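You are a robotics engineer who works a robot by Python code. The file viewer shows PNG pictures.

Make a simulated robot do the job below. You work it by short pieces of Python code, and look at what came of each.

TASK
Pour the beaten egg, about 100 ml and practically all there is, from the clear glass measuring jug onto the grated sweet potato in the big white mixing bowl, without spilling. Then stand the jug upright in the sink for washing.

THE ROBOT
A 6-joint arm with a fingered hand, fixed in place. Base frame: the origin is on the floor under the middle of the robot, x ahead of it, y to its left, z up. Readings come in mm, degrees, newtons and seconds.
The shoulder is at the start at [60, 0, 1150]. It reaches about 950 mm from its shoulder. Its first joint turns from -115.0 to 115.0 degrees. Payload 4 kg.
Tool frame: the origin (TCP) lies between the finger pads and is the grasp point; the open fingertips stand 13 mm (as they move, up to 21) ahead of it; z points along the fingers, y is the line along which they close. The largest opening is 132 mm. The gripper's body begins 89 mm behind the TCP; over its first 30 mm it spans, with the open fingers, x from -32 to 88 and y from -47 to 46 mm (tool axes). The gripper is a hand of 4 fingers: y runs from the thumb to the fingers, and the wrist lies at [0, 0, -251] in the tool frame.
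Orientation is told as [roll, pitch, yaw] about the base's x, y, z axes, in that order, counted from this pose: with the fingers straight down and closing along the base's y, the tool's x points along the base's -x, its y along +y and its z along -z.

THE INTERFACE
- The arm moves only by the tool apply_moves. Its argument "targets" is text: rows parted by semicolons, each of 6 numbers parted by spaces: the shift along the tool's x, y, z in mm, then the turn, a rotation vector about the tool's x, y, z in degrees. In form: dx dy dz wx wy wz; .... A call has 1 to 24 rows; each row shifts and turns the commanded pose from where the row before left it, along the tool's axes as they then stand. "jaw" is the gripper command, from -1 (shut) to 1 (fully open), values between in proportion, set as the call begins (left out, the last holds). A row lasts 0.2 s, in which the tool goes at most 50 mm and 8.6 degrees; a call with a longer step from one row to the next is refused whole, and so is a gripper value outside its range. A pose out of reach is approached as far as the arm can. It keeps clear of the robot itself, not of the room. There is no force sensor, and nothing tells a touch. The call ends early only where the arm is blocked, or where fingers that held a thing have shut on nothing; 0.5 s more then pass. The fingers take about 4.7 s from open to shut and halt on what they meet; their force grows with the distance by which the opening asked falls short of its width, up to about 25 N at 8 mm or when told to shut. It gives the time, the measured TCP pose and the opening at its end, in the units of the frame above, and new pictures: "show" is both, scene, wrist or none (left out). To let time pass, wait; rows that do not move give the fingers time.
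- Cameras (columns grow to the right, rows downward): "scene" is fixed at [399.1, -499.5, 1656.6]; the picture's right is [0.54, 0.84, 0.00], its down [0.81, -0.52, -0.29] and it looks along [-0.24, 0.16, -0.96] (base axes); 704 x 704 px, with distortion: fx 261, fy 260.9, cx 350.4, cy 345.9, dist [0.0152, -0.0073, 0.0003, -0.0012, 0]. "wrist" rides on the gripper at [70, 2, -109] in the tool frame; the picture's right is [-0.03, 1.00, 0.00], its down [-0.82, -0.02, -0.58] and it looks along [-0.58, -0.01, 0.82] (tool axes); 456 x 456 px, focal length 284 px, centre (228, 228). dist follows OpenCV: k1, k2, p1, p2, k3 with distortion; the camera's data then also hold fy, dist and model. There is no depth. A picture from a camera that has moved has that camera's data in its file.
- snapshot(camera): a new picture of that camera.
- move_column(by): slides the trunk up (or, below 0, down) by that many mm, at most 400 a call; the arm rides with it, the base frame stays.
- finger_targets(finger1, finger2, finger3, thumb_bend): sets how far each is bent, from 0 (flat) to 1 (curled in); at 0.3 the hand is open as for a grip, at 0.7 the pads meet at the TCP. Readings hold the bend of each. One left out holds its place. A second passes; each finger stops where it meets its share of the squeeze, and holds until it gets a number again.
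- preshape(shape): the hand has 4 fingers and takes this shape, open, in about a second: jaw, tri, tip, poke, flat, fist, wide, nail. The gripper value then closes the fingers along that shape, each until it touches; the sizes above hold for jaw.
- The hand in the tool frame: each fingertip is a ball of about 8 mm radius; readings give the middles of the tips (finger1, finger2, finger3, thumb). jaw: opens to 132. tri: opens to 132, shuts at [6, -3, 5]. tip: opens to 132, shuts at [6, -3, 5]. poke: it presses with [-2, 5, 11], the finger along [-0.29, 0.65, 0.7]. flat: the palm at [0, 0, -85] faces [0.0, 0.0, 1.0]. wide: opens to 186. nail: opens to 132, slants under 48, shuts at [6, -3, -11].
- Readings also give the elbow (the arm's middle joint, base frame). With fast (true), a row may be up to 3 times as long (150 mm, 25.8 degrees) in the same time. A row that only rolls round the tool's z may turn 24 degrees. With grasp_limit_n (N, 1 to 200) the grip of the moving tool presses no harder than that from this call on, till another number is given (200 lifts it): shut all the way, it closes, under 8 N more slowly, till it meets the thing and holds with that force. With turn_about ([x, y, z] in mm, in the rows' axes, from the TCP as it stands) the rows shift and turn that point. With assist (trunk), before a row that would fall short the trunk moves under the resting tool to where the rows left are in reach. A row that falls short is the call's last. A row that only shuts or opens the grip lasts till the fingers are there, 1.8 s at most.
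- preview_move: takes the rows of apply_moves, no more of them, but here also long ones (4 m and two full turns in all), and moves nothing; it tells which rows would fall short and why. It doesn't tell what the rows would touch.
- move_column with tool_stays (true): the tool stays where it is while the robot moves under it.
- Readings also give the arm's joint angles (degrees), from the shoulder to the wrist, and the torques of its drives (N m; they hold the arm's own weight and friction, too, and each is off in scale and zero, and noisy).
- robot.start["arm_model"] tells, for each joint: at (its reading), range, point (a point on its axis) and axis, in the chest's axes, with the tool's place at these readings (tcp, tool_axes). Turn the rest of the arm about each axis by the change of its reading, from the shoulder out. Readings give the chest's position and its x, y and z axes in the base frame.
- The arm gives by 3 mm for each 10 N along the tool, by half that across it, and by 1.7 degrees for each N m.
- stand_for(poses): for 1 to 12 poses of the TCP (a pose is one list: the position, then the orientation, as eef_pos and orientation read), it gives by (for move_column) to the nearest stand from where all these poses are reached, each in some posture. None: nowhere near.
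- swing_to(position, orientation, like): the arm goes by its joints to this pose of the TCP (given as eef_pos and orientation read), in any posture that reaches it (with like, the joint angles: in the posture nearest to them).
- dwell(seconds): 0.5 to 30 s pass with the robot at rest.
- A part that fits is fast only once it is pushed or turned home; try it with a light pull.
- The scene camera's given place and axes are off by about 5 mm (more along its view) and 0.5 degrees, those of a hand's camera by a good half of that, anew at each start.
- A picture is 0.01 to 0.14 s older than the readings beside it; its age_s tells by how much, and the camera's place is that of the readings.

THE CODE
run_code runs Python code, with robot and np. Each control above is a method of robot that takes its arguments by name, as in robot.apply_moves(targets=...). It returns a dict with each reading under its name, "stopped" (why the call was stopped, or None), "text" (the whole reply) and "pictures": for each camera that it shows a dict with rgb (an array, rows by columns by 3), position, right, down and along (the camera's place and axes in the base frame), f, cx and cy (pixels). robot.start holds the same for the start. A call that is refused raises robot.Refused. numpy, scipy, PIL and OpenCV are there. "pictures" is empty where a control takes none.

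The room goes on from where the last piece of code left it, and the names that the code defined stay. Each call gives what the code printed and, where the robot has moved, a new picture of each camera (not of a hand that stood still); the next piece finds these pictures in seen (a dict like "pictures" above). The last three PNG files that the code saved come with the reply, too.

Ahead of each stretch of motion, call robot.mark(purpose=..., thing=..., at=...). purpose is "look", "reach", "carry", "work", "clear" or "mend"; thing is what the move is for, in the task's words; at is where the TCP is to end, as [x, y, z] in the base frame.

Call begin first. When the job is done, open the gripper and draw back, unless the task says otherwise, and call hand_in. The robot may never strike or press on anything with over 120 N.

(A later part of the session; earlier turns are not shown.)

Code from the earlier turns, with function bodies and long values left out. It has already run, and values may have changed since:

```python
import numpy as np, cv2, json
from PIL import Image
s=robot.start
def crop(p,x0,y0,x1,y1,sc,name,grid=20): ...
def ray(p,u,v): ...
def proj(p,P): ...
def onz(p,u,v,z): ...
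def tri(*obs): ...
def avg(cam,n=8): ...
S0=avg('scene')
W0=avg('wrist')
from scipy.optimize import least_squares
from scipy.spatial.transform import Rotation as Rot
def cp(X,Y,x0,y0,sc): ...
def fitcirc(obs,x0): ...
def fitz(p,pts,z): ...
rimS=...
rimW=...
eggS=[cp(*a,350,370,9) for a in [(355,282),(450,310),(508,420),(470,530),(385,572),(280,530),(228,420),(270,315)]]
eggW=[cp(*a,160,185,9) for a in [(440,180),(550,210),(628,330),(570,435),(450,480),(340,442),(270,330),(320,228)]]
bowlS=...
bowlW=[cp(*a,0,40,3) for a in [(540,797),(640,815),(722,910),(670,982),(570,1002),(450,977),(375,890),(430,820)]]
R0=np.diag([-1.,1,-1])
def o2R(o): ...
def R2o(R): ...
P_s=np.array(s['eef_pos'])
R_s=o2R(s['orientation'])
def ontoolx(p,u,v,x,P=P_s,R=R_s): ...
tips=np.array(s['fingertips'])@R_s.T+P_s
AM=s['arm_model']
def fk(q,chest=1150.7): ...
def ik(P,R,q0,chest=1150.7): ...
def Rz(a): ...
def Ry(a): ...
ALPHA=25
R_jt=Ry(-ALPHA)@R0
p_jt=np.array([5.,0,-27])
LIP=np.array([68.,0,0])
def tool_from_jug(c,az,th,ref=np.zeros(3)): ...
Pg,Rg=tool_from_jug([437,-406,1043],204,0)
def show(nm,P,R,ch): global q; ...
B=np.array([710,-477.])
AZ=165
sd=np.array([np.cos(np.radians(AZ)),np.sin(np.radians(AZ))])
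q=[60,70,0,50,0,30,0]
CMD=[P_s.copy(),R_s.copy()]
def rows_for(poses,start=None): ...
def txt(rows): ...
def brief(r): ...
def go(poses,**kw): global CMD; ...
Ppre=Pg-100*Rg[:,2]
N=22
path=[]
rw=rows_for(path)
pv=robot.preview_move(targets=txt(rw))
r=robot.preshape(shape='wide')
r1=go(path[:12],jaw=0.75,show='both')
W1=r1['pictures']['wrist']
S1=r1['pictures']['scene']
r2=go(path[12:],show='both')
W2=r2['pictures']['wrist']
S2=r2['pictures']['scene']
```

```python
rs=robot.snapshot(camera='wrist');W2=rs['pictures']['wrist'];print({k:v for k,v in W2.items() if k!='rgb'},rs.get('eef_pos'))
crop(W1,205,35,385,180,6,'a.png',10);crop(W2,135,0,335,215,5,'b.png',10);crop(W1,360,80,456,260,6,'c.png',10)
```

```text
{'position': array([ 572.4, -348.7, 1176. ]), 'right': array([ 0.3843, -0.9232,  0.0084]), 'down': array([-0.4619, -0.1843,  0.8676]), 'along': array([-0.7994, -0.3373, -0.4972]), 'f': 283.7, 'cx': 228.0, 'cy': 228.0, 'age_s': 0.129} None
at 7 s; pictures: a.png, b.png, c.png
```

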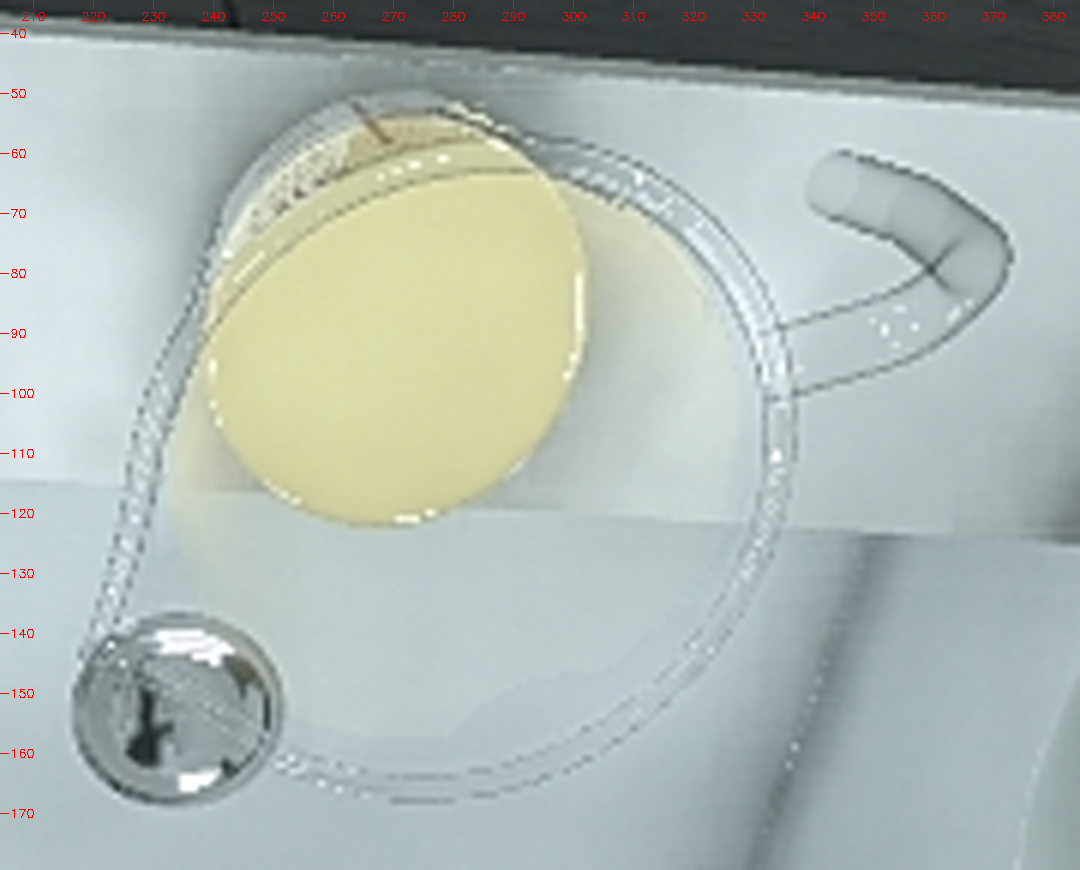

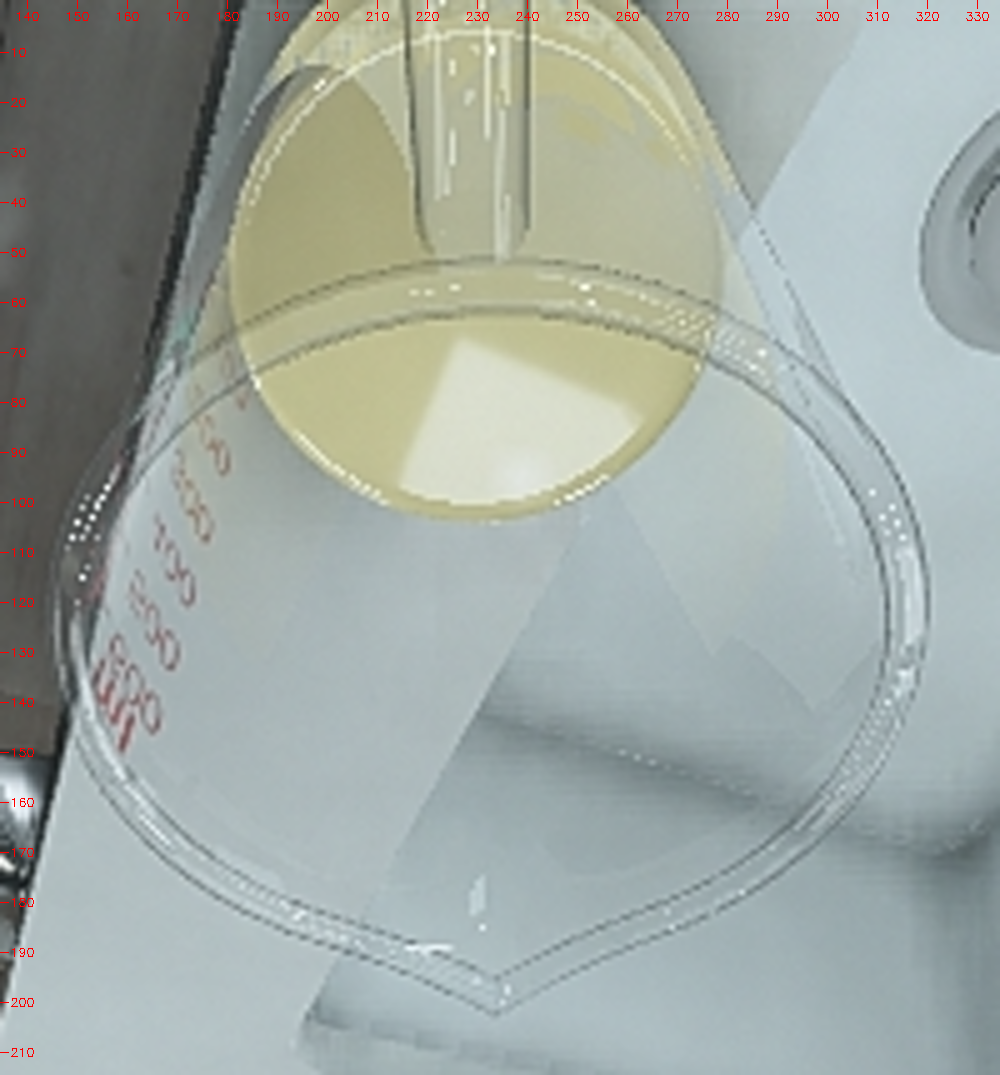

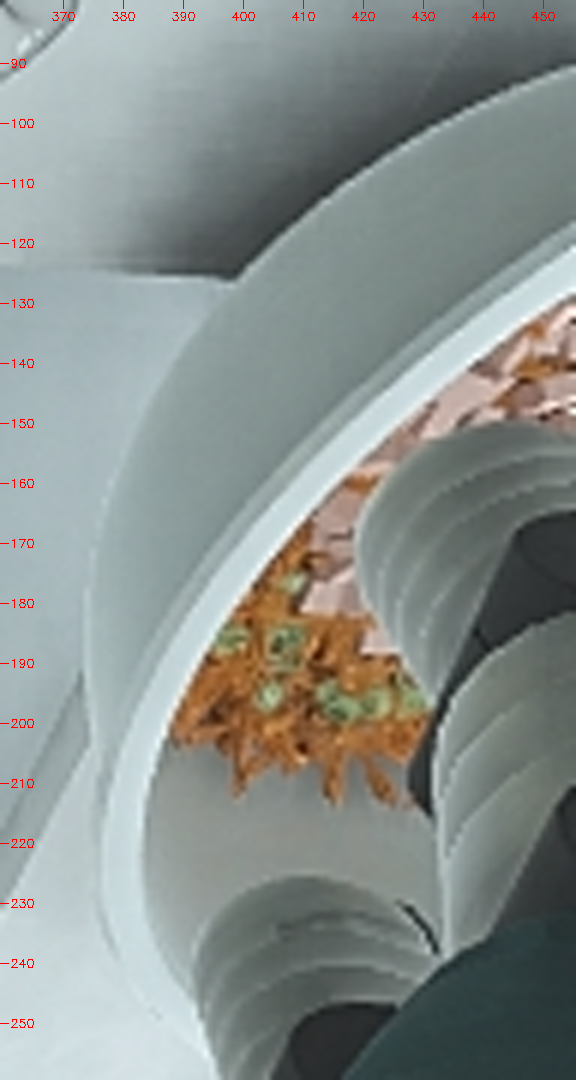

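```python
rim1=[cp(*a,205,35,6) for a in [(300,183),(400,148),(560,137),(660,175),(740,250),(785,340),(797,430),(775,570),(710,680),(600,760),(440,802)]]
rim2=[cp(*a,135,0,5) for a in [(500,256),(350,277),(210,345),(100,470),(54,600),(75,735),(140,840),(650,275),(800,360),(900,480),(930,600),(905,730),(840,830)]]
egg1=[cp(*a,205,35,6) for a in [(588,290),(555,195),(570,395),(500,485),(380,527),(270,492),(212,410),(207,330)]]
egg2=[cp(*a,135,0,5) for a in [(480,30),(330,80),(230,280),(285,435),(480,522),(650,455),(724,280),(650,100)]]
bowl1=[cp(*a,360,80,6) for a in [(570,228),(430,335),(300,465),(190,605),(125,720),(100,850),(125,970)]]
pts={'drain':[('S',325,447),('0',134.5,167.5),('1',234.2,152.8),('2',347,41.7)],
 'spout':[('S',370.5,398.3),('0',188.5,221.3),('2',233.8,202.5),('1',217.5,144.5)],
 'stickA':[('S',243,375),('1',85.3,228.5),('2',293.8,247)],
 'stickB':[('S',173.7,419.3),('1',113,292),('2',373,259.5)],
 'cornerA':[('S',236.5,163),('2',108.7,311.5)],'cornerB':[('S',29,256),('2',279.7,325.3)],
 'outlet':[('S',234,424.7),('1',143.5,328)],'hend':[('1',344,65),('0',228.5,254)]}
views={'S':S0,'0':W0,'1':W1,'2':W2}
def corr(p,d):
    q=dict(p);A=np.array([p['right'],p['down'],p['along']]).T
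    A2=A@Rot.from_rotvec(d[3:],degrees=True).as_matrix()
    q['position']=np.array(p['position'])+A@d[:3];q['right'],q['down'],q['along']=A2.T;return q
circ={'rim':([('S',rimS),('0',rimW),('1',rim1),('2',rim2)],[437,-406,1045,56]),'egg':([('S',eggS),('0',eggW),('1',egg1),('2',egg2)],[437,-406,945,40]),'bowl':([('S',bowlS),('0',bowlW),('1',bowl1)],[710,-477,1047,134])}
names=list(pts)
X0=np.r_[np.zeros(12),np.concatenate([c[1] for c in circ.values()]),np.concatenate([tri(*[(views[k],u,v) for k,u,v in pts[n]])[0] for n in names])]
tipobs=[(394,163),(369,232),(82,237),(52,171)]
def resid(X):
    V={k:corr(p,X[:6] if k=='S' else X[6:12]) for k,p in views.items()}
    out=list(X[:6]/[4,4,7,.4,.4,.4])+list(X[6:12]/[2.5,2.5,4,.25,.25,.25])
    for i,(n,(obs,_)) in enumerate(circ.items()):
        c=X[12+4*i:16+4*i]
        for k,pp in obs:
            for u,v in pp:
                P=onz(V[k],u,v,c[2]);out.append((np.hypot(*(P[:2]-c[:2]))-c[3])/np.linalg.norm(P-V[k]['position'])*V[k]['f']/0.9)
    for i,n in enumerate(names):
        for k,u,v in pts[n]: out+=list((proj(V[k],X[24+3*i:27+3*i])[0]-[u,v])/(0.7 if n not in('hend','outlet') else 2))
    return np.array(out)
sol=least_squares(resid,X0,loss='soft_l1');X=sol.x
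print('scene',X[:6].round(2),'wrist',X[6:12].round(2),'rms',np.sqrt(np.mean(sol.fun**2)))
for i,n in enumerate(circ): print(n,X[12+4*i:16+4*i].round(1))
for i,n in enumerate(names): print(n,X[24+3*i:27+3*i].round(1))
dS,dW=X[:6],X[6:12]
print(proj(corr(W0,dW),tips).round(1),tipobs)
```

```text
scene [-1.89  6.76 -9.86 -0.34 -0.06 -0.2 ] wrist [ 2.39  3.99 -4.14 -0.15  0.25 -0.24] rms 0.7297424600575524
rim [ 449.8 -407.6 1035.    58. ]
egg [ 448.9 -407.3  942.7   41. ]
bowl [ 729.5 -479.6 1042.7  137. ]
drain [ 425.1 -622.2  705.4]
spout [ 384.6 -437.3 1036.3]
stickA [ 129.5 -693.5  918.1]
stickB [ 139.4 -908.   917.7]
cornerA [-599.8 -362.6  922.1]
cornerB [ -598.9 -1109.    922.4]
outlet [ 284.5 -703.9 1116.9]
hend [ 530.1 -369.7  952.1]
[[391.4 160.6]
 [369.3 226.3]
 [ 80.6 230.9]
 [ 57.2 165.4]] [(394, 163), (369, 232), (82, 237), (52, 171)]
at 7 s; pictures: none, as the robot has not moved
```

```python
for z in (1030,1035,1040,1045): print('rim',z,fitz(S0,rimS,z),fitz(W0,rimW,z),fitz(W1,rim1,z),fitz(W2,rim2,z))
for z in (935,940,945,950): print('egg',z,fitz(S0,eggS,z),fitz(W0,eggW,z),fitz(W1,egg1,z),fitz(W2,egg2,z))
V={k:corr(p,X[:6] if k=='S' else X[6:12]) for k,p in views.items()}
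for i,n in enumerate(names):
    print(n,[(k,(proj(V[k],X[24+3*i:27+3*i])[0]-[u,v]).round(1).tolist()) for k,u,v in pts[n]])
def overlay(p,curves,x0,y0,x1,y1,sc,name):
    c=crop(p,x0,y0,x1,y1,sc,name,20)
    for C,col in curves:
        for u,v in proj(p,C): cv2.circle(c,(int((u-x0+.5)*sc),int((v-y0+.5)*sc)),1,col,-1)
    Image.fromarray(c).save(name)
def circle(c,r,n=60,R=np.eye(3)):
    a=np.linspace(0,2*np.pi,n,endpoint=False);return np.array(c)+np.c_[r*np.cos(a),r*np.sin(a),0*a]@R.T
def ball(p,c,r=8):
    d=c-p['position'];d/=np.linalg.norm(d);a=np.cross(d,[0,0,1.]);a/=np.linalg.norm(a);return circle(c,r,40,np.c_[a,np.cross(d,a),d])
tips2=np.array(r2['fingertips'])@o2R(r2['orientation']).T+r2['eef_pos']
overlay(W0,[(ball(W0,t),(255,0,0)) for t in tips],0,120,456,300,3,'a.png')
overlay(V['0'],[(ball(W0,t),(255,0,0)) for t in tips],0,120,456,300,3,'b.png')
overlay(corr(S2,dS),[(ball(S2,t),(255,0,0)) for t in tips2]+[(circle(X[12:15],X[15]),(0,0,255))],360,360,480,490,8,'c.png')
```

```text
rim 1030 (array([ 440.4, -399.1,   57.5]), np.float64(1.5)) (array([ 445.7, -413.4,   57.1]), np.float64(1.5)) (array([ 445.8, -407.1,   58.6]), np.float64(1.8)) (array([ 448. , -405.2,   57.7]), np.float64(0.8))
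rim 1035 (array([ 440. , -399.9,   57.1]), np.float64(1.5)) (array([ 441.6, -412.8,   56.4]), np.float64(1.4)) (array([ 444.7, -405.1,   57.6]), np.float64(1.7)) (array([ 452.3, -403.2,   55.7]), np.float64(0.8))
rim 1040 (array([ 439.7, -400.7,   56.6]), np.float64(1.5)) (array([ 437.4, -412.2,   55.7]), np.float64(1.4)) (array([ 443.6, -403.2,   56.6]), np.float64(1.7)) (array([ 456.6, -401.3,   53.7]), np.float64(0.8))
rim 1045 (array([ 439.4, -401.5,   56.1]), np.float64(1.5)) (array([ 433.3, -411.6,   54.9]), np.float64(1.4)) (array([ 442.6, -401.2,   55.6]), np.float64(1.7)) (array([ 460.8, -399.4,   51.7]), np.float64(0.7))
egg 935 (array([ 439.7, -398.6,   41.5]), np.float64(0.7)) (array([ 446.5, -412.6,   41.5]), np.float64(1.3)) (array([ 446.4, -407.5,   41.1]), np.float64(0.5)) (array([ 445.9, -405.3,   41. ]), np.float64(0.8))
egg 940 (array([ 439.5, -399.3,   41.2]), np.float64(0.7)) (array([ 443.2, -412.1,   41. ]), np.float64(1.3)) (array([ 445.6, -406. ,   40.5]), np.float64(0.5)) (array([ 448.6, -404.2,   40.2]), np.float64(0.8))
egg 945 (array([ 439.2, -400. ,   40.9]), np.float64(0.7)) (array([ 439.8, -411.7,   40.6]), np.float64(1.2)) (array([ 444.8, -404.5,   40. ]), np.float64(0.5)) (array([ 451.2, -403. ,   39.3]), np.float64(0.8))
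egg 950 (array([ 438.9, -400.7,   40.6]), np.float64(0.7)) (array([ 436.5, -411.2,   40.2]), np.float64(1.2)) (array([ 444. , -403. ,   39.5]), np.float64(0.5)) (array([ 453.8, -401.8,   38.5]), np.float64(0.8))
drain [('S', [-0.2, -0.3]), ('0', [0.7, -0.1]), ('1', [-0.1, -0.2]), ('2', [0.5, 0.1])]
spout [('S', [-0.4, 0.2]), ('0', [-1.6, 0.5]), ('2', [-0.1, 0.1]), ('1', [-0.0, -0.9])]
stickA [('S', [0.8, -0.1]), ('1', [-0.5, 0.5]), ('2', [0.4, -0.5])]
stickB [('S', [0.1, 0.5]), ('1', [-0.4, -0.3]), ('2', [0.1, 0.2])]
cornerA [('S', [0.4, -0.3]), ('2', [0.6, -0.0])]
cornerB [('S', [-0.1, 0.2]), ('2', [-0.4, 0.1])]
outlet [('S', [0.1, 0.3]), ('1', [-0.3, -0.0])]
hend [('1', [-0.1, -0.2]), ('0', [-0.3, 0.2])]
at 7 s; pictures: a.png, b.png, c.png
```

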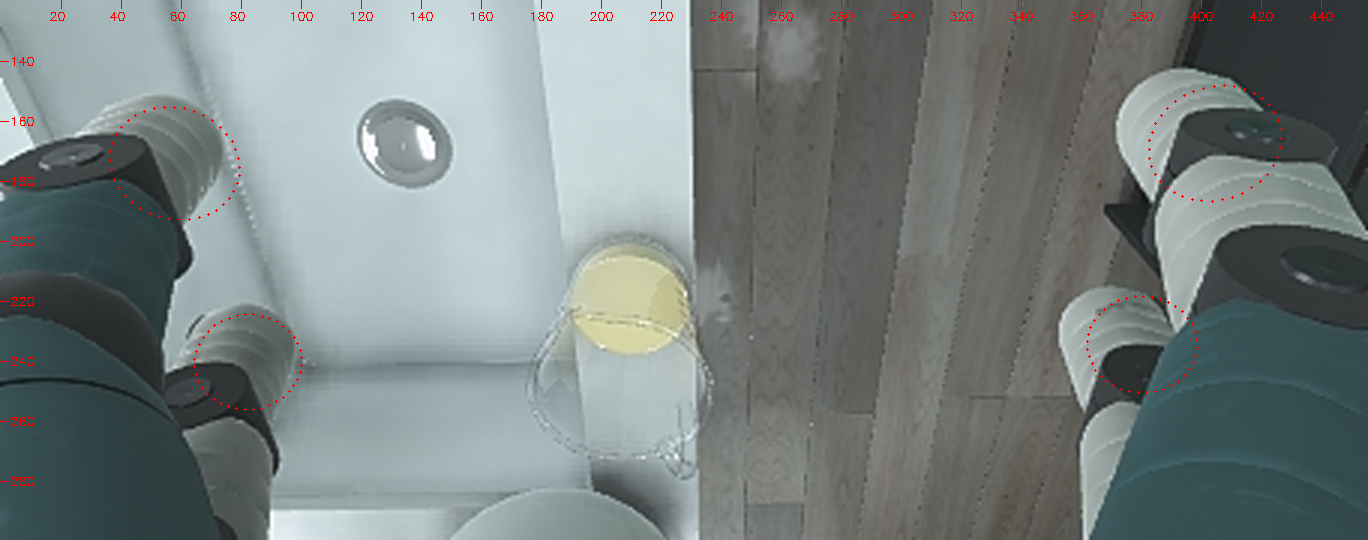

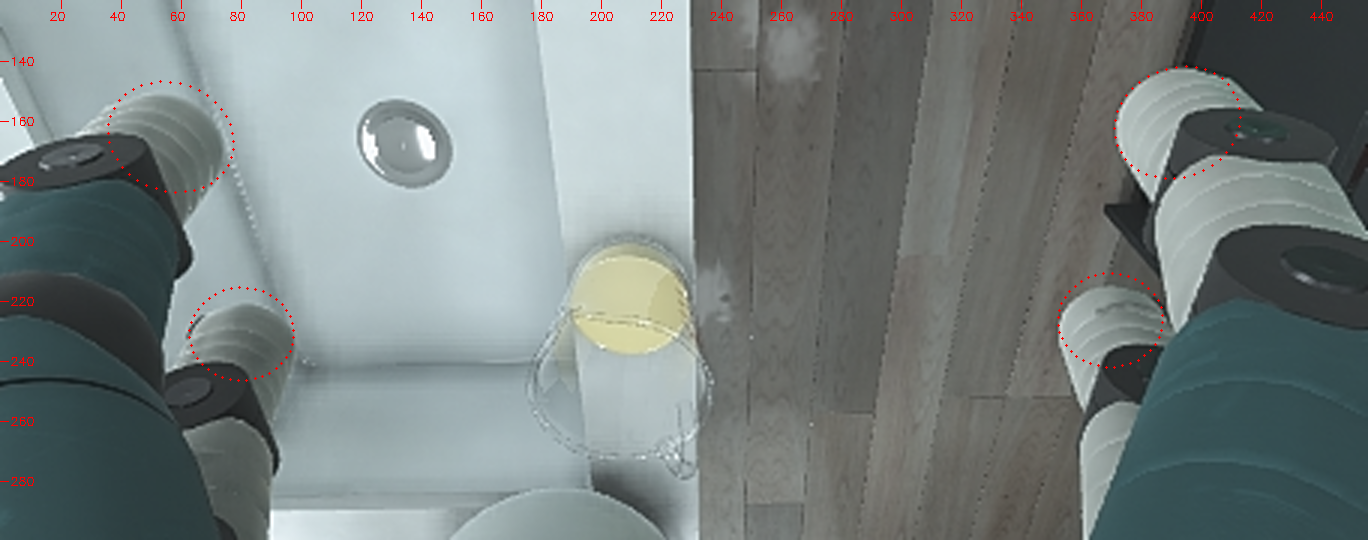

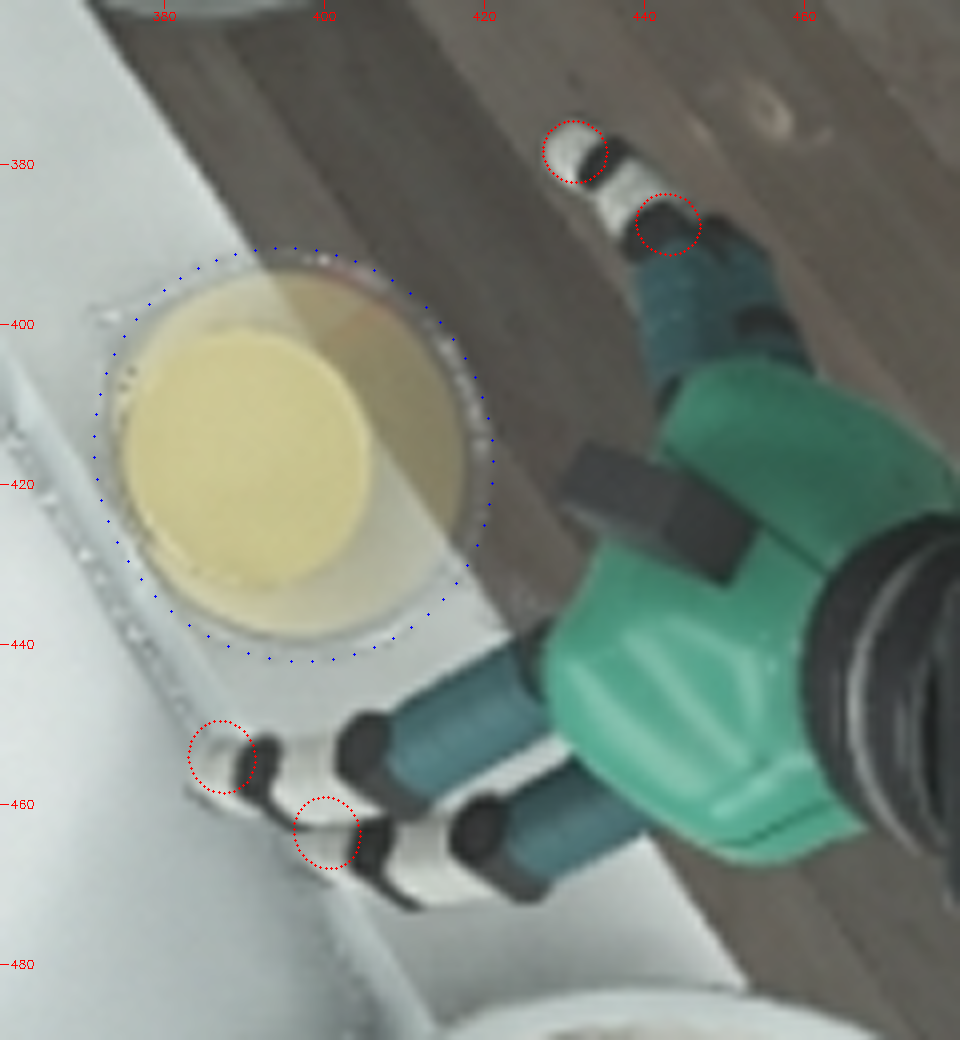

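```python
tipobs=np.array([(392,161.6),(369.8,230.3),(80.6,236.4),(55.2,169.9)])
tipS2=proj(corr(S2,dS),tips2)+[0,0.4]
def resid2(X):
    return np.r_[resid(X),((proj(corr(W0,X[6:12]),tips)-tipobs)/2).ravel(),((proj(corr(S2,X[:6]),tips2)-tipS2)/1)[:3].ravel()]
sol=least_squares(resid2,X,loss='soft_l1');X=sol.x;dS,dW=X[:6],X[6:12]
print('scene',dS.round(2),'wrist',dW.round(2))
for i,n in enumerate(circ): print(n,X[12+4*i:16+4*i].round(1))
PT={n:X[24+3*i:27+3*i] for i,n in enumerate(names)}
for n in PT: print(n,PT[n].round(1))
V={k:corr(p,dS if k=='S' else dW) for k,p in views.items()}
JC=X[12:15].copy()
print('spout az',np.degrees(np.arctan2(*(PT['spout']-JC)[1::-1]))%360,np.linalg.norm((PT['spout']-JC)[:2]),'handle az',np.degrees(np.arctan2(*(PT['hend']-JC)[1::-1])))
def onplane(p,u,v,c,n):
    o,d=ray(p,u,v);return o+d*((c-o)@n)/(d@n)
Rj0=Rz(204.7)
for a in [(790,362),(860,342),(930,313),(975,275),(965,238),(920,208),(870,190),(835,182)]:
    print('handle',(Rj0.T@(onplane(V['1'],*cp(*a,205,35,6),JC,Rj0[:,1])-JC)).round())
for a in [(440,117),(340,160),(550,152)]:
    P=onz(V['0'],*cp(*a,160,185,9),917);print('base r',np.linalg.norm((P-JC)[:2]).round(1))
z=915
print('sink S',[onz(V['S'],*cp(*a,200,320,3),z)[:2].round() for a in [(330,88),(90,245),(72,290),(315,805),(365,808),(530,685),(640,500),(385,105)]])
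print('sink 0',[onz(V['0'],*cp(*a,0,40,3),z)[:2].round() for a in [(470,89),(20,101),(522,150),(590,720),(290,750),(490,748),(0,290)]])
print('sink 1',[onz(V['1'],*cp(*a,0,0,2),z)[:2].round() for a in [(170,214),(790,252),(148,245),(228,505),(260,522),(660,538),(695,520),(748,410)]])
print('sink 2',[onz(V['2'],*cp(*a,0,0,2),z)[:2].round() for a in [(396,400),(410,431),(660,486),(705,480),(860,392)]])
for z in (700,710,720,730):
    print(z,'floor S',[onz(V['S'],*cp(*a,200,320,3),z)[:2].round() for a in [(385,130),(152,275),(365,700),(625,510)]],'1',[onz(V['1'],*cp(*a,0,0,2),z)[:2].round() for a in [(243,222),(278,406),(640,424),(697,252)]],'2',[onz(V['2'],*cp(*a,0,0,2),z)[:2].round() for a in [(465,287),(655,342),(905,100)]],'0',[onz(V['0'],*cp(*a,0,40,3),z)[:2].round() for a in [(128,105),(300,603),(520,603)]])
crop(S2,420,140,640,540,3,'a.png',20);crop(S1,300,150,600,450,3,'b.png',20)
```

```text
scene [-1.93  5.8  -8.59 -0.43 -0.05 -0.18] wrist [ 2.29  2.02 -3.19 -0.25  0.25 -0.2 ]
rim [ 449.8 -407.5 1033.2   58. ]
egg [ 448.9 -407.3  941.1   40.9]
bowl [ 729.8 -479.6 1041.2  137.4]
drain [ 424.9 -622.   704.9]
spout [ 384.5 -437.3 1034.5]
stickA [ 129.6 -693.1  917. ]
stickB [ 139.3 -907.6  916.9]
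cornerA [-596.2 -362.5  922.3]
cornerB [ -594.8 -1105.8   923.8]
outlet [ 284.1 -703.8 1115.2]
hend [ 530.1 -369.6  950.5]
spout az 204.48318395162966 71.72288003863589 handle az 25.283779802836527
handle [-60.  -0. -12.]
handle [-71.  -0. -10.]
handle [-83.   0. -11.]
handle [-93.   0. -19.]
handle [-97.  -0. -36.]
handle [-96.  -0. -57.]
handle [-93.  -0. -75.]
handle [-89.   0. -86.]
base r 46.1
base r 43.1
base r 43.6
sink S [array([ 163., -495.]), array([ 175., -760.]), array([ 203., -791.]), array([ 659., -794.]), array([ 682., -762.]), array([ 684., -609.]), array([ 624., -454.]), array([ 207., -458.])]
sink 0 [array([ 169., -479.]), array([ 170., -722.]), array([ 199., -455.]), array([ 645., -454.]), array([ 677., -722.]), array([ 678., -545.]), array([ 270., -782.])]
sink 1 [array([ 194., -452.]), array([ 647., -451.]), array([ 172., -476.]), array([ 171., -760.]), array([ 201., -787.]), array([ 654., -788.]), array([ 683., -755.]), array([ 678., -599.])]
sink 2 [array([ 213., -452.]), array([ 173., -478.]), array([ 170., -754.]), array([ 198., -787.]), array([ 363., -789.])]
700 floor S [array([ 178., -462.]), array([ 180., -786.]), array([ 683., -789.]), array([ 686., -459.])] 1 [array([ 171., -540.]), array([ 172., -793.]), array([ 685., -794.]), array([ 678., -541.])] 2 [array([ 157., -540.]), array([ 164., -800.]), array([ 480., -791.])] 0 [array([ 197., -789.]), array([ 678., -793.]), array([ 683., -553.])]
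710 floor S [array([ 180., -462.]), array([ 182., -783.]), array([ 680., -787.]), array([ 683., -460.])] 1 [array([ 175., -536.]), array([ 175., -785.]), array([ 681., -786.]), array([ 673., -537.])] 2 [array([ 166., -537.]), array([ 173., -790.]), array([ 482., -782.])] 0 [array([ 196., -783.]), array([ 671., -788.]), array([ 675., -551.])]
720 floor S [array([ 182., -462.]), array([ 185., -780.]), array([ 677., -784.]), array([ 680., -460.])] 1 [array([ 178., -532.]), array([ 179., -777.]), array([ 676., -778.]), array([ 669., -533.])] 2 [array([ 174., -533.]), array([ 182., -781.]), array([ 484., -773.])] 0 [array([ 195., -778.]), array([ 663., -782.]), array([ 668., -548.])]
730 floor S [array([ 185., -463.]), array([ 187., -777.]), array([ 674., -781.]), array([ 677., -461.])] 1 [array([ 182., -528.]), array([ 182., -769.]), array([ 671., -770.]), array([ 664., -529.])] 2 [array([ 183., -529.]), array([ 190., -772.]), array([ 486., -764.])] 0 [array([ 194., -772.]), array([ 655., -776.]), array([ 660., -546.])]
at 7 s; pictures: a.png, b.png
```

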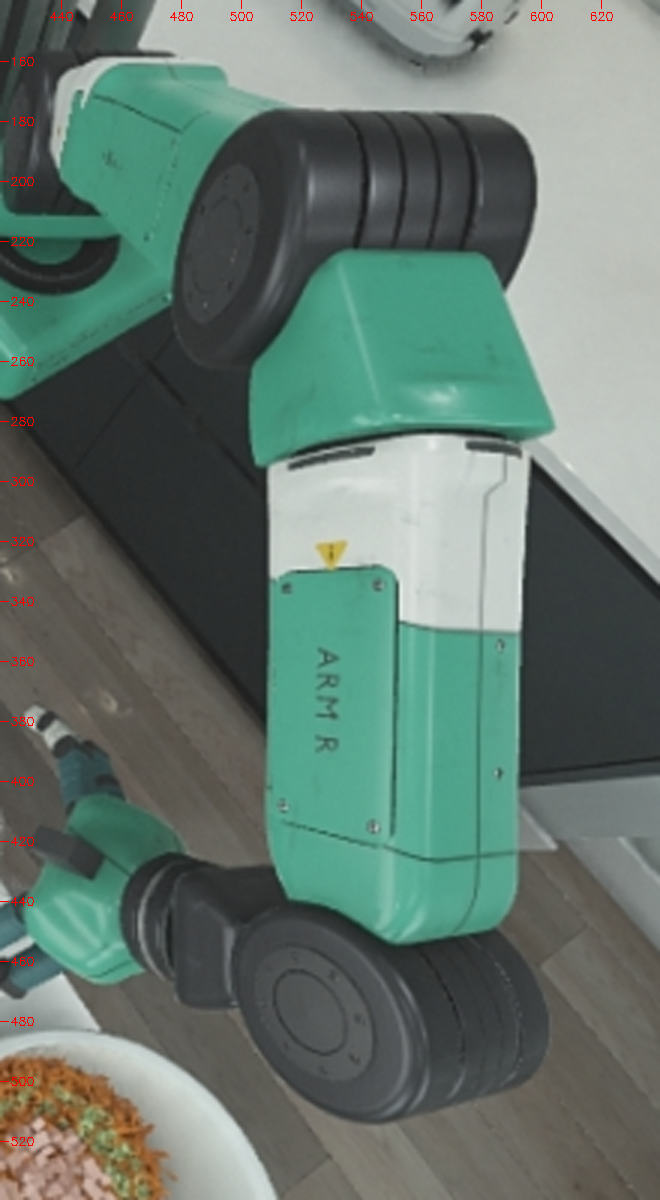

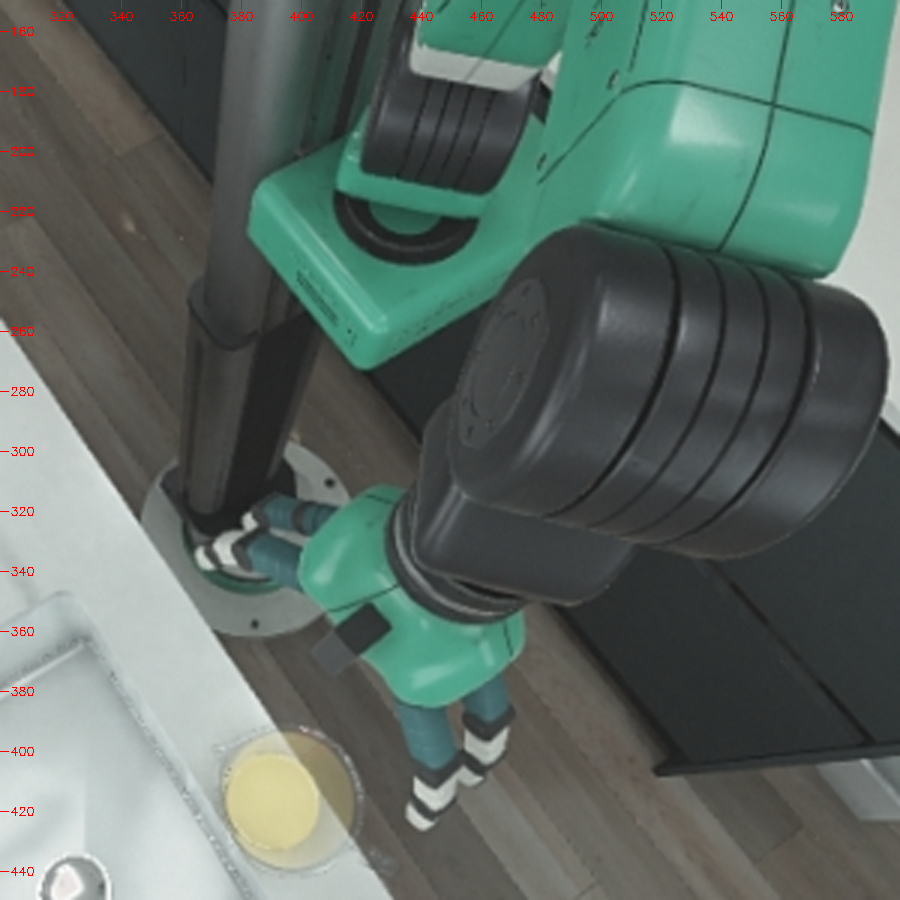

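```python
P2=np.array(r2['eef_pos']);R2=o2R(r2['orientation'])
for nm,uv,x in [('th dist',(24,171.5),27),('f1 dist',(417.5,162),27),('f1 mid',(441,208),28),('f3 dist',(63,250),-9)]:
    print(nm,ontoolx(V['0'],*uv,x))
for nm,uv,x in [('f3 mid',(258,520),-28),('f3 dist',(237,608),-27),('f3 tip',(222,645),-18),('f3 base',(315,345),-18),('th dist',(168,516),9),('th mid',(175,405),18),('f2 mid',(632,318),-28),('f2 dist',(645,385),-27),('f2 tip',(628,420),-18)]:
    print(nm,ontoolx(V['S'],*cp(*uv,270,150,5),x))
S2c=corr(S2,dS)
for nm,uv,x in [('f2 tip',(220,762),-18),('f2 dist',(265,772),-18),('f2 mid',(378,762),-18),('f2 base',(545,680),-18),('f1 dist',(370,850),18),('f1 mid',(495,850),18)]:
    print('0.16',nm,ontoolx(S2c,*cp(*uv,360,360,8),x,P2,R2))
# rectified view of the hand in the plane x=-18
def rect(p,P,R,x,name):
    yy,zz=np.meshgrid(np.arange(-120,120,.25),np.arange(-140,30,.25))
    Q=np.c_[np.full(yy.size,x),yy.ravel(),zz.ravel()]@R.T+P
    uv=proj(p,Q).reshape(*yy.shape,2).astype(np.float32)
    im=cv2.remap(p['rgb'],uv[...,0],uv[...,1],cv2.INTER_CUBIC)
    for y in range(-100,101,20): cv2.line(im,((y+120)*4,0),((y+120)*4,680),(255,0,0),1);cv2.putText(im,str(y),((y+120)*4,12),0,.4,(255,255,0))
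    for z in range(-120,21,20): cv2.line(im,(0,(z+140)*4),(960,(z+140)*4),(255,0,0),1);cv2.putText(im,str(z),(0,(z+140)*4),0,.4,(255,255,0))
    Image.fromarray(im).save(name)
rect(V['S'],P_s,R_s,-18,'a.png');rect(S2c,P2,R2,-18,'b.png')
```

```text
th dist [ 27.  -69.9 -18.8]
f1 dist [ 27.   69.6 -17.3]
f1 mid [ 28.   57.7 -49.7]
f3 dist [ -9.  -68.8 -19.1]
f3 mid [-28.  -59.7 -55. ]
f3 dist [-27.  -70.1 -22.1]
f3 tip [-18.  -74.1   6.4]
f3 base [-18.  -33.8 -89.8]
th dist [  9.  -71.5 -22.3]
th mid [ 18.  -58.7 -49.7]
f2 mid [-28.   57.2 -54.9]
f2 dist [-27.   69.5 -21.3]
f2 tip [-18.   75.3   6.5]
0.16 f2 tip [-18.   89.6  -3.6]
0.16 f2 dist [-18.   85.3 -20.9]
0.16 f2 mid [-18.   69.2 -54.4]
0.16 f2 base [-18.   36.5 -88.2]
0.16 f1 dist [ 18.   86.3 -20.8]
0.16 f1 mid [ 18.   70.3 -57.3]
at 7 s; pictures: a.png, b.png
```

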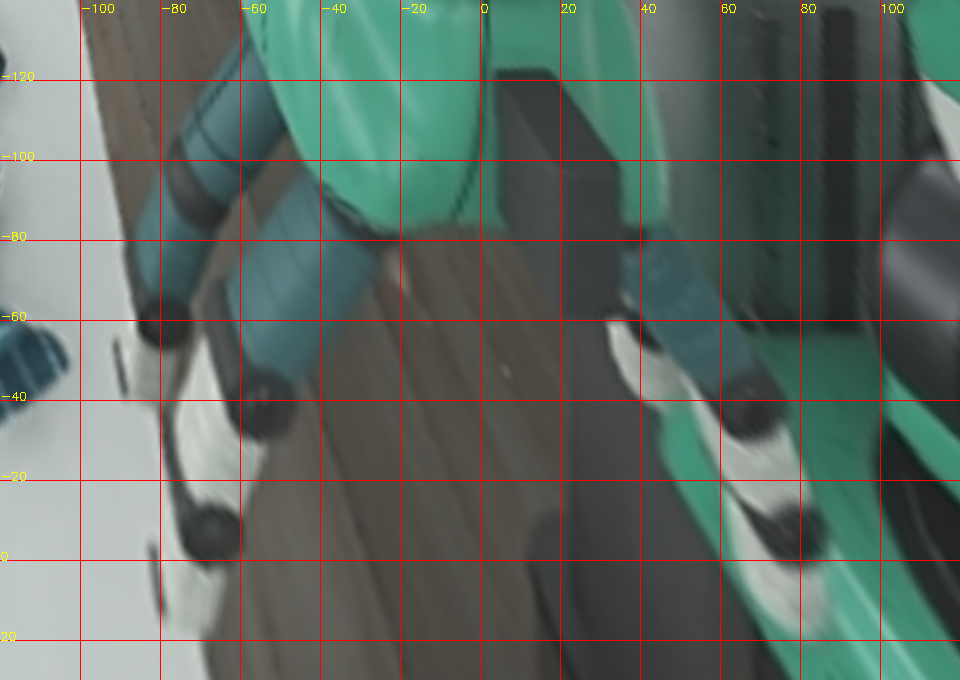

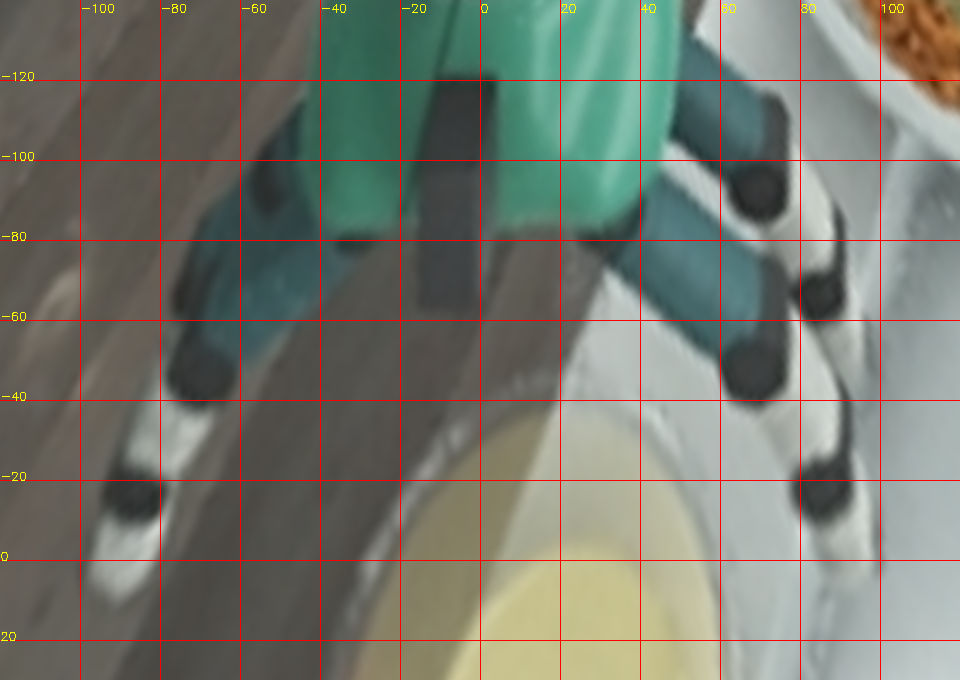

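```python
from scipy.optimize import linprog
H=119.
def finger(u,x,sg):
    ang=np.radians(np.array([31,20.5,9])+u*np.array([-65,-20,-5.]))
    p=np.array([33,-93.]);out=[]
    for a,L,rr in zip(ang,(48,34,25),(10,9,8)):
        d=np.array([np.sin(a),np.cos(a)])
        for t in np.linspace(0,L,int(L)): q_=p+d*t;out.append([x,sg*q_[0],q_[1],rr])
        p=p+d*L
    return np.array(out)
def cone_d(Q):
    r=np.hypot(Q[:,0],Q[:,1]);a=np.array([42.5,-H]);b=np.array([58,0.]);w=np.c_[r,Q[:,2]]
    t=np.clip((w-a)@(b-a)/((b-a)@(b-a)),0,1);c=a+t[:,None]*(b-a);d=w-c;n=np.linalg.norm(d,axis=1)
    sg=np.where((d[:,0]<0)&(Q[:,2]<0),-1,1);e=Q[:,:2]/r[:,None]
    return n*sg,np.c_[e*c[:,:1],c[:,1]],np.c_[e*d[:,:1],d[:,1]]/n[:,None]
def contacts(p,R):
    out=[]
    for x,sg in [(18,1),(-18,1),(-18,-1),(18,-1)]:
        for u in np.arange(-.2,.6,.004):
            F=finger(u,x,sg);d,c,n=cone_d(F[:,:3]@R.T+p);i=np.argmin(d-F[:,3])
            if d[i]<F[i,3]: out.append((c[i],-n[i],F[i,2],F[-1,1]));break
    return out
def mumin(cs,R,th,W=6.3):
    g=Ry(th).T@[0,0,-W];com=np.array([-3,0,-70.])
    def feas(mu):
        cols=[];own=[]
        for k,(c,n,_,_) in enumerate(cs):
            a=np.cross(n,[0,0,1]);a/=np.linalg.norm(a);b=np.cross(n,a)
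            for t in np.linspace(0,2*np.pi,16,endpoint=False):
                f=n+mu*(a*np.cos(t)+b*np.sin(t));cols.append(np.r_[f,np.cross(c-com,f)]);o=np.zeros(4);o[k]=abs(f@R[:,1]);own.append(o)
        return linprog(np.zeros(len(cols)),A_ub=np.array(own).T,b_ub=[12.5]*4,A_eq=np.array(cols).T,b_eq=np.r_[-g,0,0,0]).status==0
    lo,hi=0,2
    for _ in range(8):
        m=(lo+hi)/2
        if feas(m): hi=m
        else: lo=m
    return round(hi,2)
def rep(nm,p,R):
    cs=contacts(p,R);rimt=(circle([0,0,0],58)-p)@R
    print(nm,'ztool',[round(c[2]) for c in cs[:2]],'depth',[round(-c[0][2]) for c in cs[:2]],'tipy',[round(c[3]) for c in cs[:2]],'rimz',rimt[:,2].min().round(),'mu',[mumin(cs,R,t) for t in (0,70,110)])
rep('top25',np.array([5.,0,-27]),Ry(-25)@R0);rep('top25s',np.array([0.,0,-8]),Ry(-25)@R0)
for al in (45,50,55,60,70):
    for h,b in [(55,4),(55,10),(55,16)]:
        rep((al,h,b),np.array([0,-b,-h]),Rz(90)@Ry(-al)@R0)
```

```text
top25 ztool [-39, -26] depth [0, 0] tipy [72, 71] rimz -51.0 mu [0.7, 0.65, 0.59]
top25s ztool [-19, -3] depth [0, 0] tipy [67, 65] rimz -32.0 mu [0.45, 0.7, 0.61]
(45, 55, 4) ztool [-16, -65] depth [56, 0] tipy [56, 81] rimz -77.0 mu [0.69, 0.81, 0.71]
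(45, 55, 10) ztool [8, -62] depth [72, 0] tipy [54, 76] rimz -73.0 mu [0.71, 0.69, 0.52]
(45, 55, 16) ztool [12, -59] depth [75, 0] tipy [52, 70] rimz -69.0 mu [0.98, 0.91, 0.62]
(50, 55, 4) ztool [-14, -66] depth [59, 0] tipy [56, 78] rimz -77.0 mu [0.87, 0.82, 0.77]
(50, 55, 10) ztool [8, -60] depth [73, 1] tipy [55, 71] rimz -72.0 mu [0.96, 0.91, 0.51]
(50, 55, 16) ztool [12, -35] depth [75, 17] tipy [53, 66] rimz -68.0 mu [0.68, 0.62, 0.52]
(55, 55, 4) ztool [0, -59] depth [69, 5] tipy [56, 72] rimz -76.0 mu [0.89, 0.84, 0.46]
(55, 55, 10) ztool [7, -37] depth [73, 18] tipy [55, 67] rimz -71.0 mu [0.62, 0.58, 0.41]
(55, 55, 16) ztool [12, -27] depth [76, 24] tipy [54, 64] rimz -66.0 mu [0.59, 0.54, 0.45]
(60, 55, 4) ztool [0, -50] depth [69, 13] tipy [57, 69] rimz -74.0 mu [0.79, 0.74, 0.41]
(60, 55, 10) ztool [7, -29] depth [73, 24] tipy [55, 66] rimz -69.0 mu [0.55, 0.51, 0.38]
(60, 55, 16) ztool [12, -21] depth [75, 28] tipy [54, 63] rimz -64.0 mu [0.55, 0.5, 0.41]
(70, 55, 4) ztool [0, -27] depth [71, 28] tipy [57, 66] rimz -70.0 mu [0.49, 0.45, 0.33]
(70, 55, 10) ztool [6, -20] depth [73, 30] tipy [56, 64] rimz -64.0 mu [0.47, 0.43, 0.33]
(70, 55, 16) ztool [12, -3] depth [75, 36] tipy [55, 61] rimz -58.0 mu [0.27, 0.24, 0.29]
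at 7 s; pictures: none, as the robot has not moved
```

```python
for al in (55,60,65,70,75):
    for h,b in [(70,10),(70,14),(70,18),(70,22)]:
        rep((al,h,b),np.array([0,-b,-h]),Rz(90)@Ry(-al)@R0)
def arm_pts(q,chest):
    R=np.eye(3);t=np.zeros(3);out={}
    for i in range(7):
        out[i]=R@np.array(AM['point'][i])+t+[0,0,chest]
        a=np.array(AM['axis'][i],float)
        if i==5: out['ax6']=R@a
        if not a.any(): continue
        Ri=Rot.from_rotvec(a/np.linalg.norm(a)*np.radians(q[i]-AM['at'][i])).as_matrix();p=np.array(AM['point'][i])
        t=t+R@(p-Ri@p);R=R@Ri
    return out
def d_counter(Q):
    Q=np.atleast_2d(Q)
    ins=np.minimum.reduce([Q[:,0]-171,680-Q[:,0],Q[:,1]+788,-452-Q[:,1]])
    hz=np.maximum(np.maximum(ins,Q[:,1]+360),0);dz=np.maximum(Q[:,2]-915,0)
    return np.hypot(hz,dz)
def seg(a,b,n=30): return np.linspace(a,b,n)
def armclear(q,ch,P):
    A=arm_pts(q,ch);w=A[5];fd=(A[4]-w)/np.linalg.norm(A[4]-w)
    return dict(fore=round(d_counter(seg(w,w+300*fd)).min()),elb=round(d_counter(seg(A[3],A[1])).min()),wr=round(d_counter(w).min()),hand=round(d_counter(seg(w,P)).min()),tap=round(np.linalg.norm(np.r_[seg(w,w+300*fd),seg(w,P)]-PT['outlet'],axis=1).min()))
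for al in (60,65,70):
  for wx,wy,az in [(260,-540,-25),(270,-560,0),(250,-540,-40),(300,-530,-25),(260,-580,0)]:
    R=Rz(az)@Ry(-al)@R0;P=np.array([wx,wy,0])+251*R[:,2];P[2]=713+49
    for ch in (1050,1150):
        q,e=ik(P,R,[70,80,0,50,-90,60,0],ch);print(al,(wx,wy,az),ch,P.round(),q.round(),round(e),armclear(q,ch,P))
```

```text
(55, 70, 10) ztool [9, -34] depth [89, 35] tipy [53, 65] rimz -79.0 mu [0.59, 0.55, 0.41]
(55, 70, 14) ztool [12, -28] depth [91, 38] tipy [52, 63] rimz -76.0 mu [0.59, 0.54, 0.42]
(55, 70, 18) ztool [12, -23] depth [91, 41] tipy [51, 61] rimz -73.0 mu [0.59, 0.53, 0.51]
(55, 70, 22) ztool [13, -16] depth [91, 45] tipy [49, 60] rimz -70.0 mu [0.59, 0.54, 0.56]
(60, 70, 10) ztool [8, -27] depth [88, 40] tipy [54, 64] rimz -77.0 mu [0.54, 0.49, 0.38]
(60, 70, 14) ztool [12, -22] depth [91, 42] tipy [52, 62] rimz -73.0 mu [0.52, 0.48, 0.38]
(60, 70, 18) ztool [12, -17] depth [91, 45] tipy [51, 60] rimz -70.0 mu [0.52, 0.47, 0.45]
(60, 70, 22) ztool [13, -1] depth [91, 53] tipy [50, 59] rimz -66.0 mu [0.34, 0.34, 0.44]
(65, 70, 10) ztool [8, -22] depth [89, 43] tipy [54, 63] rimz -73.0 mu [0.48, 0.45, 0.34]
(65, 70, 14) ztool [12, -18] depth [90, 45] tipy [53, 61] rimz -69.0 mu [0.48, 0.45, 0.34]
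(65, 70, 18) ztool [12, -2] depth [90, 52] tipy [52, 59] rimz -66.0 mu [0.29, 0.29, 0.34]
(65, 70, 22) ztool [12, 2] depth [91, 54] tipy [51, 59] rimz -62.0 mu [0.31, 0.3, 0.4]
(70, 70, 10) ztool [7, -18] depth [88, 46] tipy [54, 61] rimz -69.0 mu [0.45, 0.41, 0.32]
(70, 70, 14) ztool [11, -15] depth [90, 47] tipy [53, 60] rimz -65.0 mu [0.47, 0.43, 0.33]
(70, 70, 18) ztool [12, 0] depth [90, 52] tipy [52, 59] rimz -62.0 mu [0.27, 0.27, 0.31]
(70, 70, 22) ztool [12, 5] depth [90, 54] tipy [51, 59] rimz -58.0 mu [0.29, 0.29, 0.37]
(75, 70, 10) ztool [6, -15] depth [88, 48] tipy [54, 61] rimz -64.0 mu [0.43, 0.39, 0.31]
(75, 70, 14) ztool [10, -1] depth [89, 51] tipy [54, 60] rimz -61.0 mu [0.23, 0.21, 0.27]
(75, 70, 18) ztool [12, 3] depth [89, 52] tipy [53, 59] rimz -57.0 mu [0.24, 0.23, 0.28]
(75, 70, 22) ztool [12, 8] depth [90, 54] tipy [52, 58] rimz -53.0 mu [0.25, 0.24, 0.33]
60 (260, -540, -25) 1050 [ 457. -632.  762.] [ 70.  74.   0.  74. -67. -41. -56.] 0 {'fore': 62, 'elb': 203, 'wr': 88, 'hand': 88, 'tap': 260}
60 (260, -540, -25) 1150 [ 457. -632.  762.] [ 70.  88.   0.  62. -66. -42. -58.] 0 {'fore': 64, 'elb': 212, 'wr': 88, 'hand': 88, 'tap': 258}
60 (270, -560, 0) 1050 [ 487. -560.  762.] [ 69.  76.   0.  67. -94. -54. -46.] 0 {'fore': 73, 'elb': 188, 'wr': 99, 'hand': 99, 'tap': 251}
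60 (270, -560, 0) 1150 [ 487. -560.  762.] [ 69.  91.   0.  53. -94. -54. -47.] 0 {'fore': 73, 'elb': 192, 'wr': 99, 'hand': 99, 'tap': 251}
60 (250, -540, -40) 1050 [ 417. -680.  762.] [ 71.  74.   0.  75. -49. -35. -63.] 0 {'fore': 63, 'elb': 205, 'wr': 79, 'hand': 79, 'tap': 261}
60 (250, -540, -40) 1150 [ 417. -680.  762.] [ 71.  87.   0.  63. -48. -37. -65.] 0 {'fore': 65, 'elb': 215, 'wr': 79, 'hand': 79, 'tap': 258}
60 (300, -530, -25) 1050 [ 497. -622.  762.] [ 66.  74.   0.  72. -64. -39. -55.] 0 {'fore': 53, 'elb': 201, 'wr': 78, 'hand': 78, 'tap': 266}
60 (300, -530, -25) 1150 [ 497. -622.  762.] [ 66.  89.   0.  59. -63. -39. -57.] 0 {'fore': 54, 'elb': 207, 'wr': 78, 'hand': 78, 'tap': 264}
60 (260, -580, 0) 1050 [ 477. -580.  762.] [ 71.  78.   0.  61. -98. -56. -42.] 0 {'fore': 78, 'elb': 174, 'wr': 89, 'hand': 89, 'tap': 244}
60 (260, -580, 0) 1150 [ 477. -580.  762.] [ 71.  94.   0.  45. -98. -56. -41.] 0 {'fore': 78, 'elb': 173, 'wr': 89, 'hand': 89, 'tap': 245}
65 (260, -540, -25) 1050 [ 466. -636.  762.] [ 70.  76.   0.  72. -63. -46. -59.] 0 {'fore': 53, 'elb': 188, 'wr': 88, 'hand': 88, 'tap': 269}
65 (260, -540, -25) 1150 [ 466. -636.  762.] [ 70.  91.   0.  58. -62. -46. -60.] 0 {'fore': 54, 'elb': 192, 'wr': 88, 'hand': 88, 'tap': 268}
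65 (270, -560, 0) 1050 [ 497. -560.  762.] [ 69.  79.   0.  65. -90. -58. -49.] 0 {'fore': 62, 'elb': 171, 'wr': 99, 'hand': 99, 'tap': 262}
65 (270, -560, 0) 1150 [ 497. -560.  762.] [ 69.  94.   0.  48. -90. -58. -48.] 0 {'fore': 61, 'elb': 169, 'wr': 99, 'hand': 99, 'tap': 264}
65 (250, -540, -40) 1050 [ 424. -686.  762.] [ 71.  76.   0.  73. -45. -40. -66.] 0 {'fore': 54, 'elb': 190, 'wr': 79, 'hand': 79, 'tap': 270}
65 (250, -540, -40) 1150 [ 424. -686.  762.] [ 71.  90.   0.  59. -45. -41. -67.] 0 {'fore': 55, 'elb': 194, 'wr': 79, 'hand': 79, 'tap': 268}
65 (300, -530, -25) 1050 [ 506. -626.  762.] [ 66.  77.   0.  70. -59. -43. -59.] 0 {'fore': 44, 'elb': 185, 'wr': 78, 'hand': 78, 'tap': 275}
65 (300, -530, -25) 1150 [ 506. -626.  762.] [ 66.  92.   0.  56. -59. -43. -59.] 0 {'fore': 44, 'elb': 186, 'wr': 78, 'hand': 78, 'tap': 275}
65 (260, -580, 0) 1050 [ 487. -580.  762.] [ 71.  81.   0.  59. -93. -59. -45.] 0 {'fore': 71, 'elb': 158, 'wr': 89, 'hand': 89, 'tap': 256}
65 (260, -580, 0) 1150 [ 487. -580.  762.] [ 71.  97.   0.  40. -95. -59. -42.] 0 {'fore': 65, 'elb': 148, 'wr': 89, 'hand': 89, 'tap': 260}
70 (260, -540, -25) 1050 [ 474. -640.  762.] [ 70.  79.   0.  70. -59. -51. -62.] 0 {'fore': 44, 'elb': 170, 'wr': 88, 'hand': 88, 'tap': 278}
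70 (260, -540, -25) 1150 [ 474. -640.  762.] [ 70.  94.   0.  54. -60. -50. -61.] 0 {'fore': 42, 'elb': 169, 'wr': 88, 'hand': 88, 'tap': 281}
70 (270, -560, 0) 1050 [ 506. -560.  762.] [ 69.  82.   0.  62. -86. -62. -51.] 0 {'fore': 52, 'elb': 153, 'wr': 99, 'hand': 99, 'tap': 273}
70 (270, -560, 0) 1150 [ 506. -560.  762.] [ 69.  98.   0.  43. -87. -62. -48.] 0 {'fore': 46, 'elb': 144, 'wr': 99, 'hand': 99, 'tap': 279}
70 (250, -540, -40) 1050 [ 431. -692.  762.] [ 71.  79.   0.  71. -42. -46. -69.] 0 {'fore': 45, 'elb': 173, 'wr': 79, 'hand': 79, 'tap': 278}
70 (250, -540, -40) 1150 [ 431. -692.  762.] [ 71.  94.   0.  55. -43. -45. -68.] 0 {'fore': 44, 'elb': 172, 'wr': 79, 'hand': 79, 'tap': 280}
70 (300, -530, -25) 1050 [ 514. -630.  762.] [ 66.  80.   0.  68. -55. -48. -62.] 0 {'fore': 35, 'elb': 167, 'wr': 78, 'hand': 78, 'tap': 284}
70 (300, -530, -25) 1150 [ 514. -630.  762.] [ 66.  95.   0.  51. -56. -47. -61.] 0 {'fore': 32, 'elb': 163, 'wr': 78, 'hand': 78, 'tap': 287}
70 (260, -580, 0) 1050 [ 496. -580.  762.] [ 71.  84.   0.  56. -89. -63. -47.] 0 {'fore': 58, 'elb': 139, 'wr': 89, 'hand': 89, 'tap': 268}
70 (260, -580, 0) 1150 [ 496. -580.  762.] [ 71. 102.   0.  33. -92. -63. -41.] 0 {'fore': 46, 'elb': 118, 'wr': 89, 'hand': 89, 'tap': 279}
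at 7 s; pictures: none, as the robot has not moved
```

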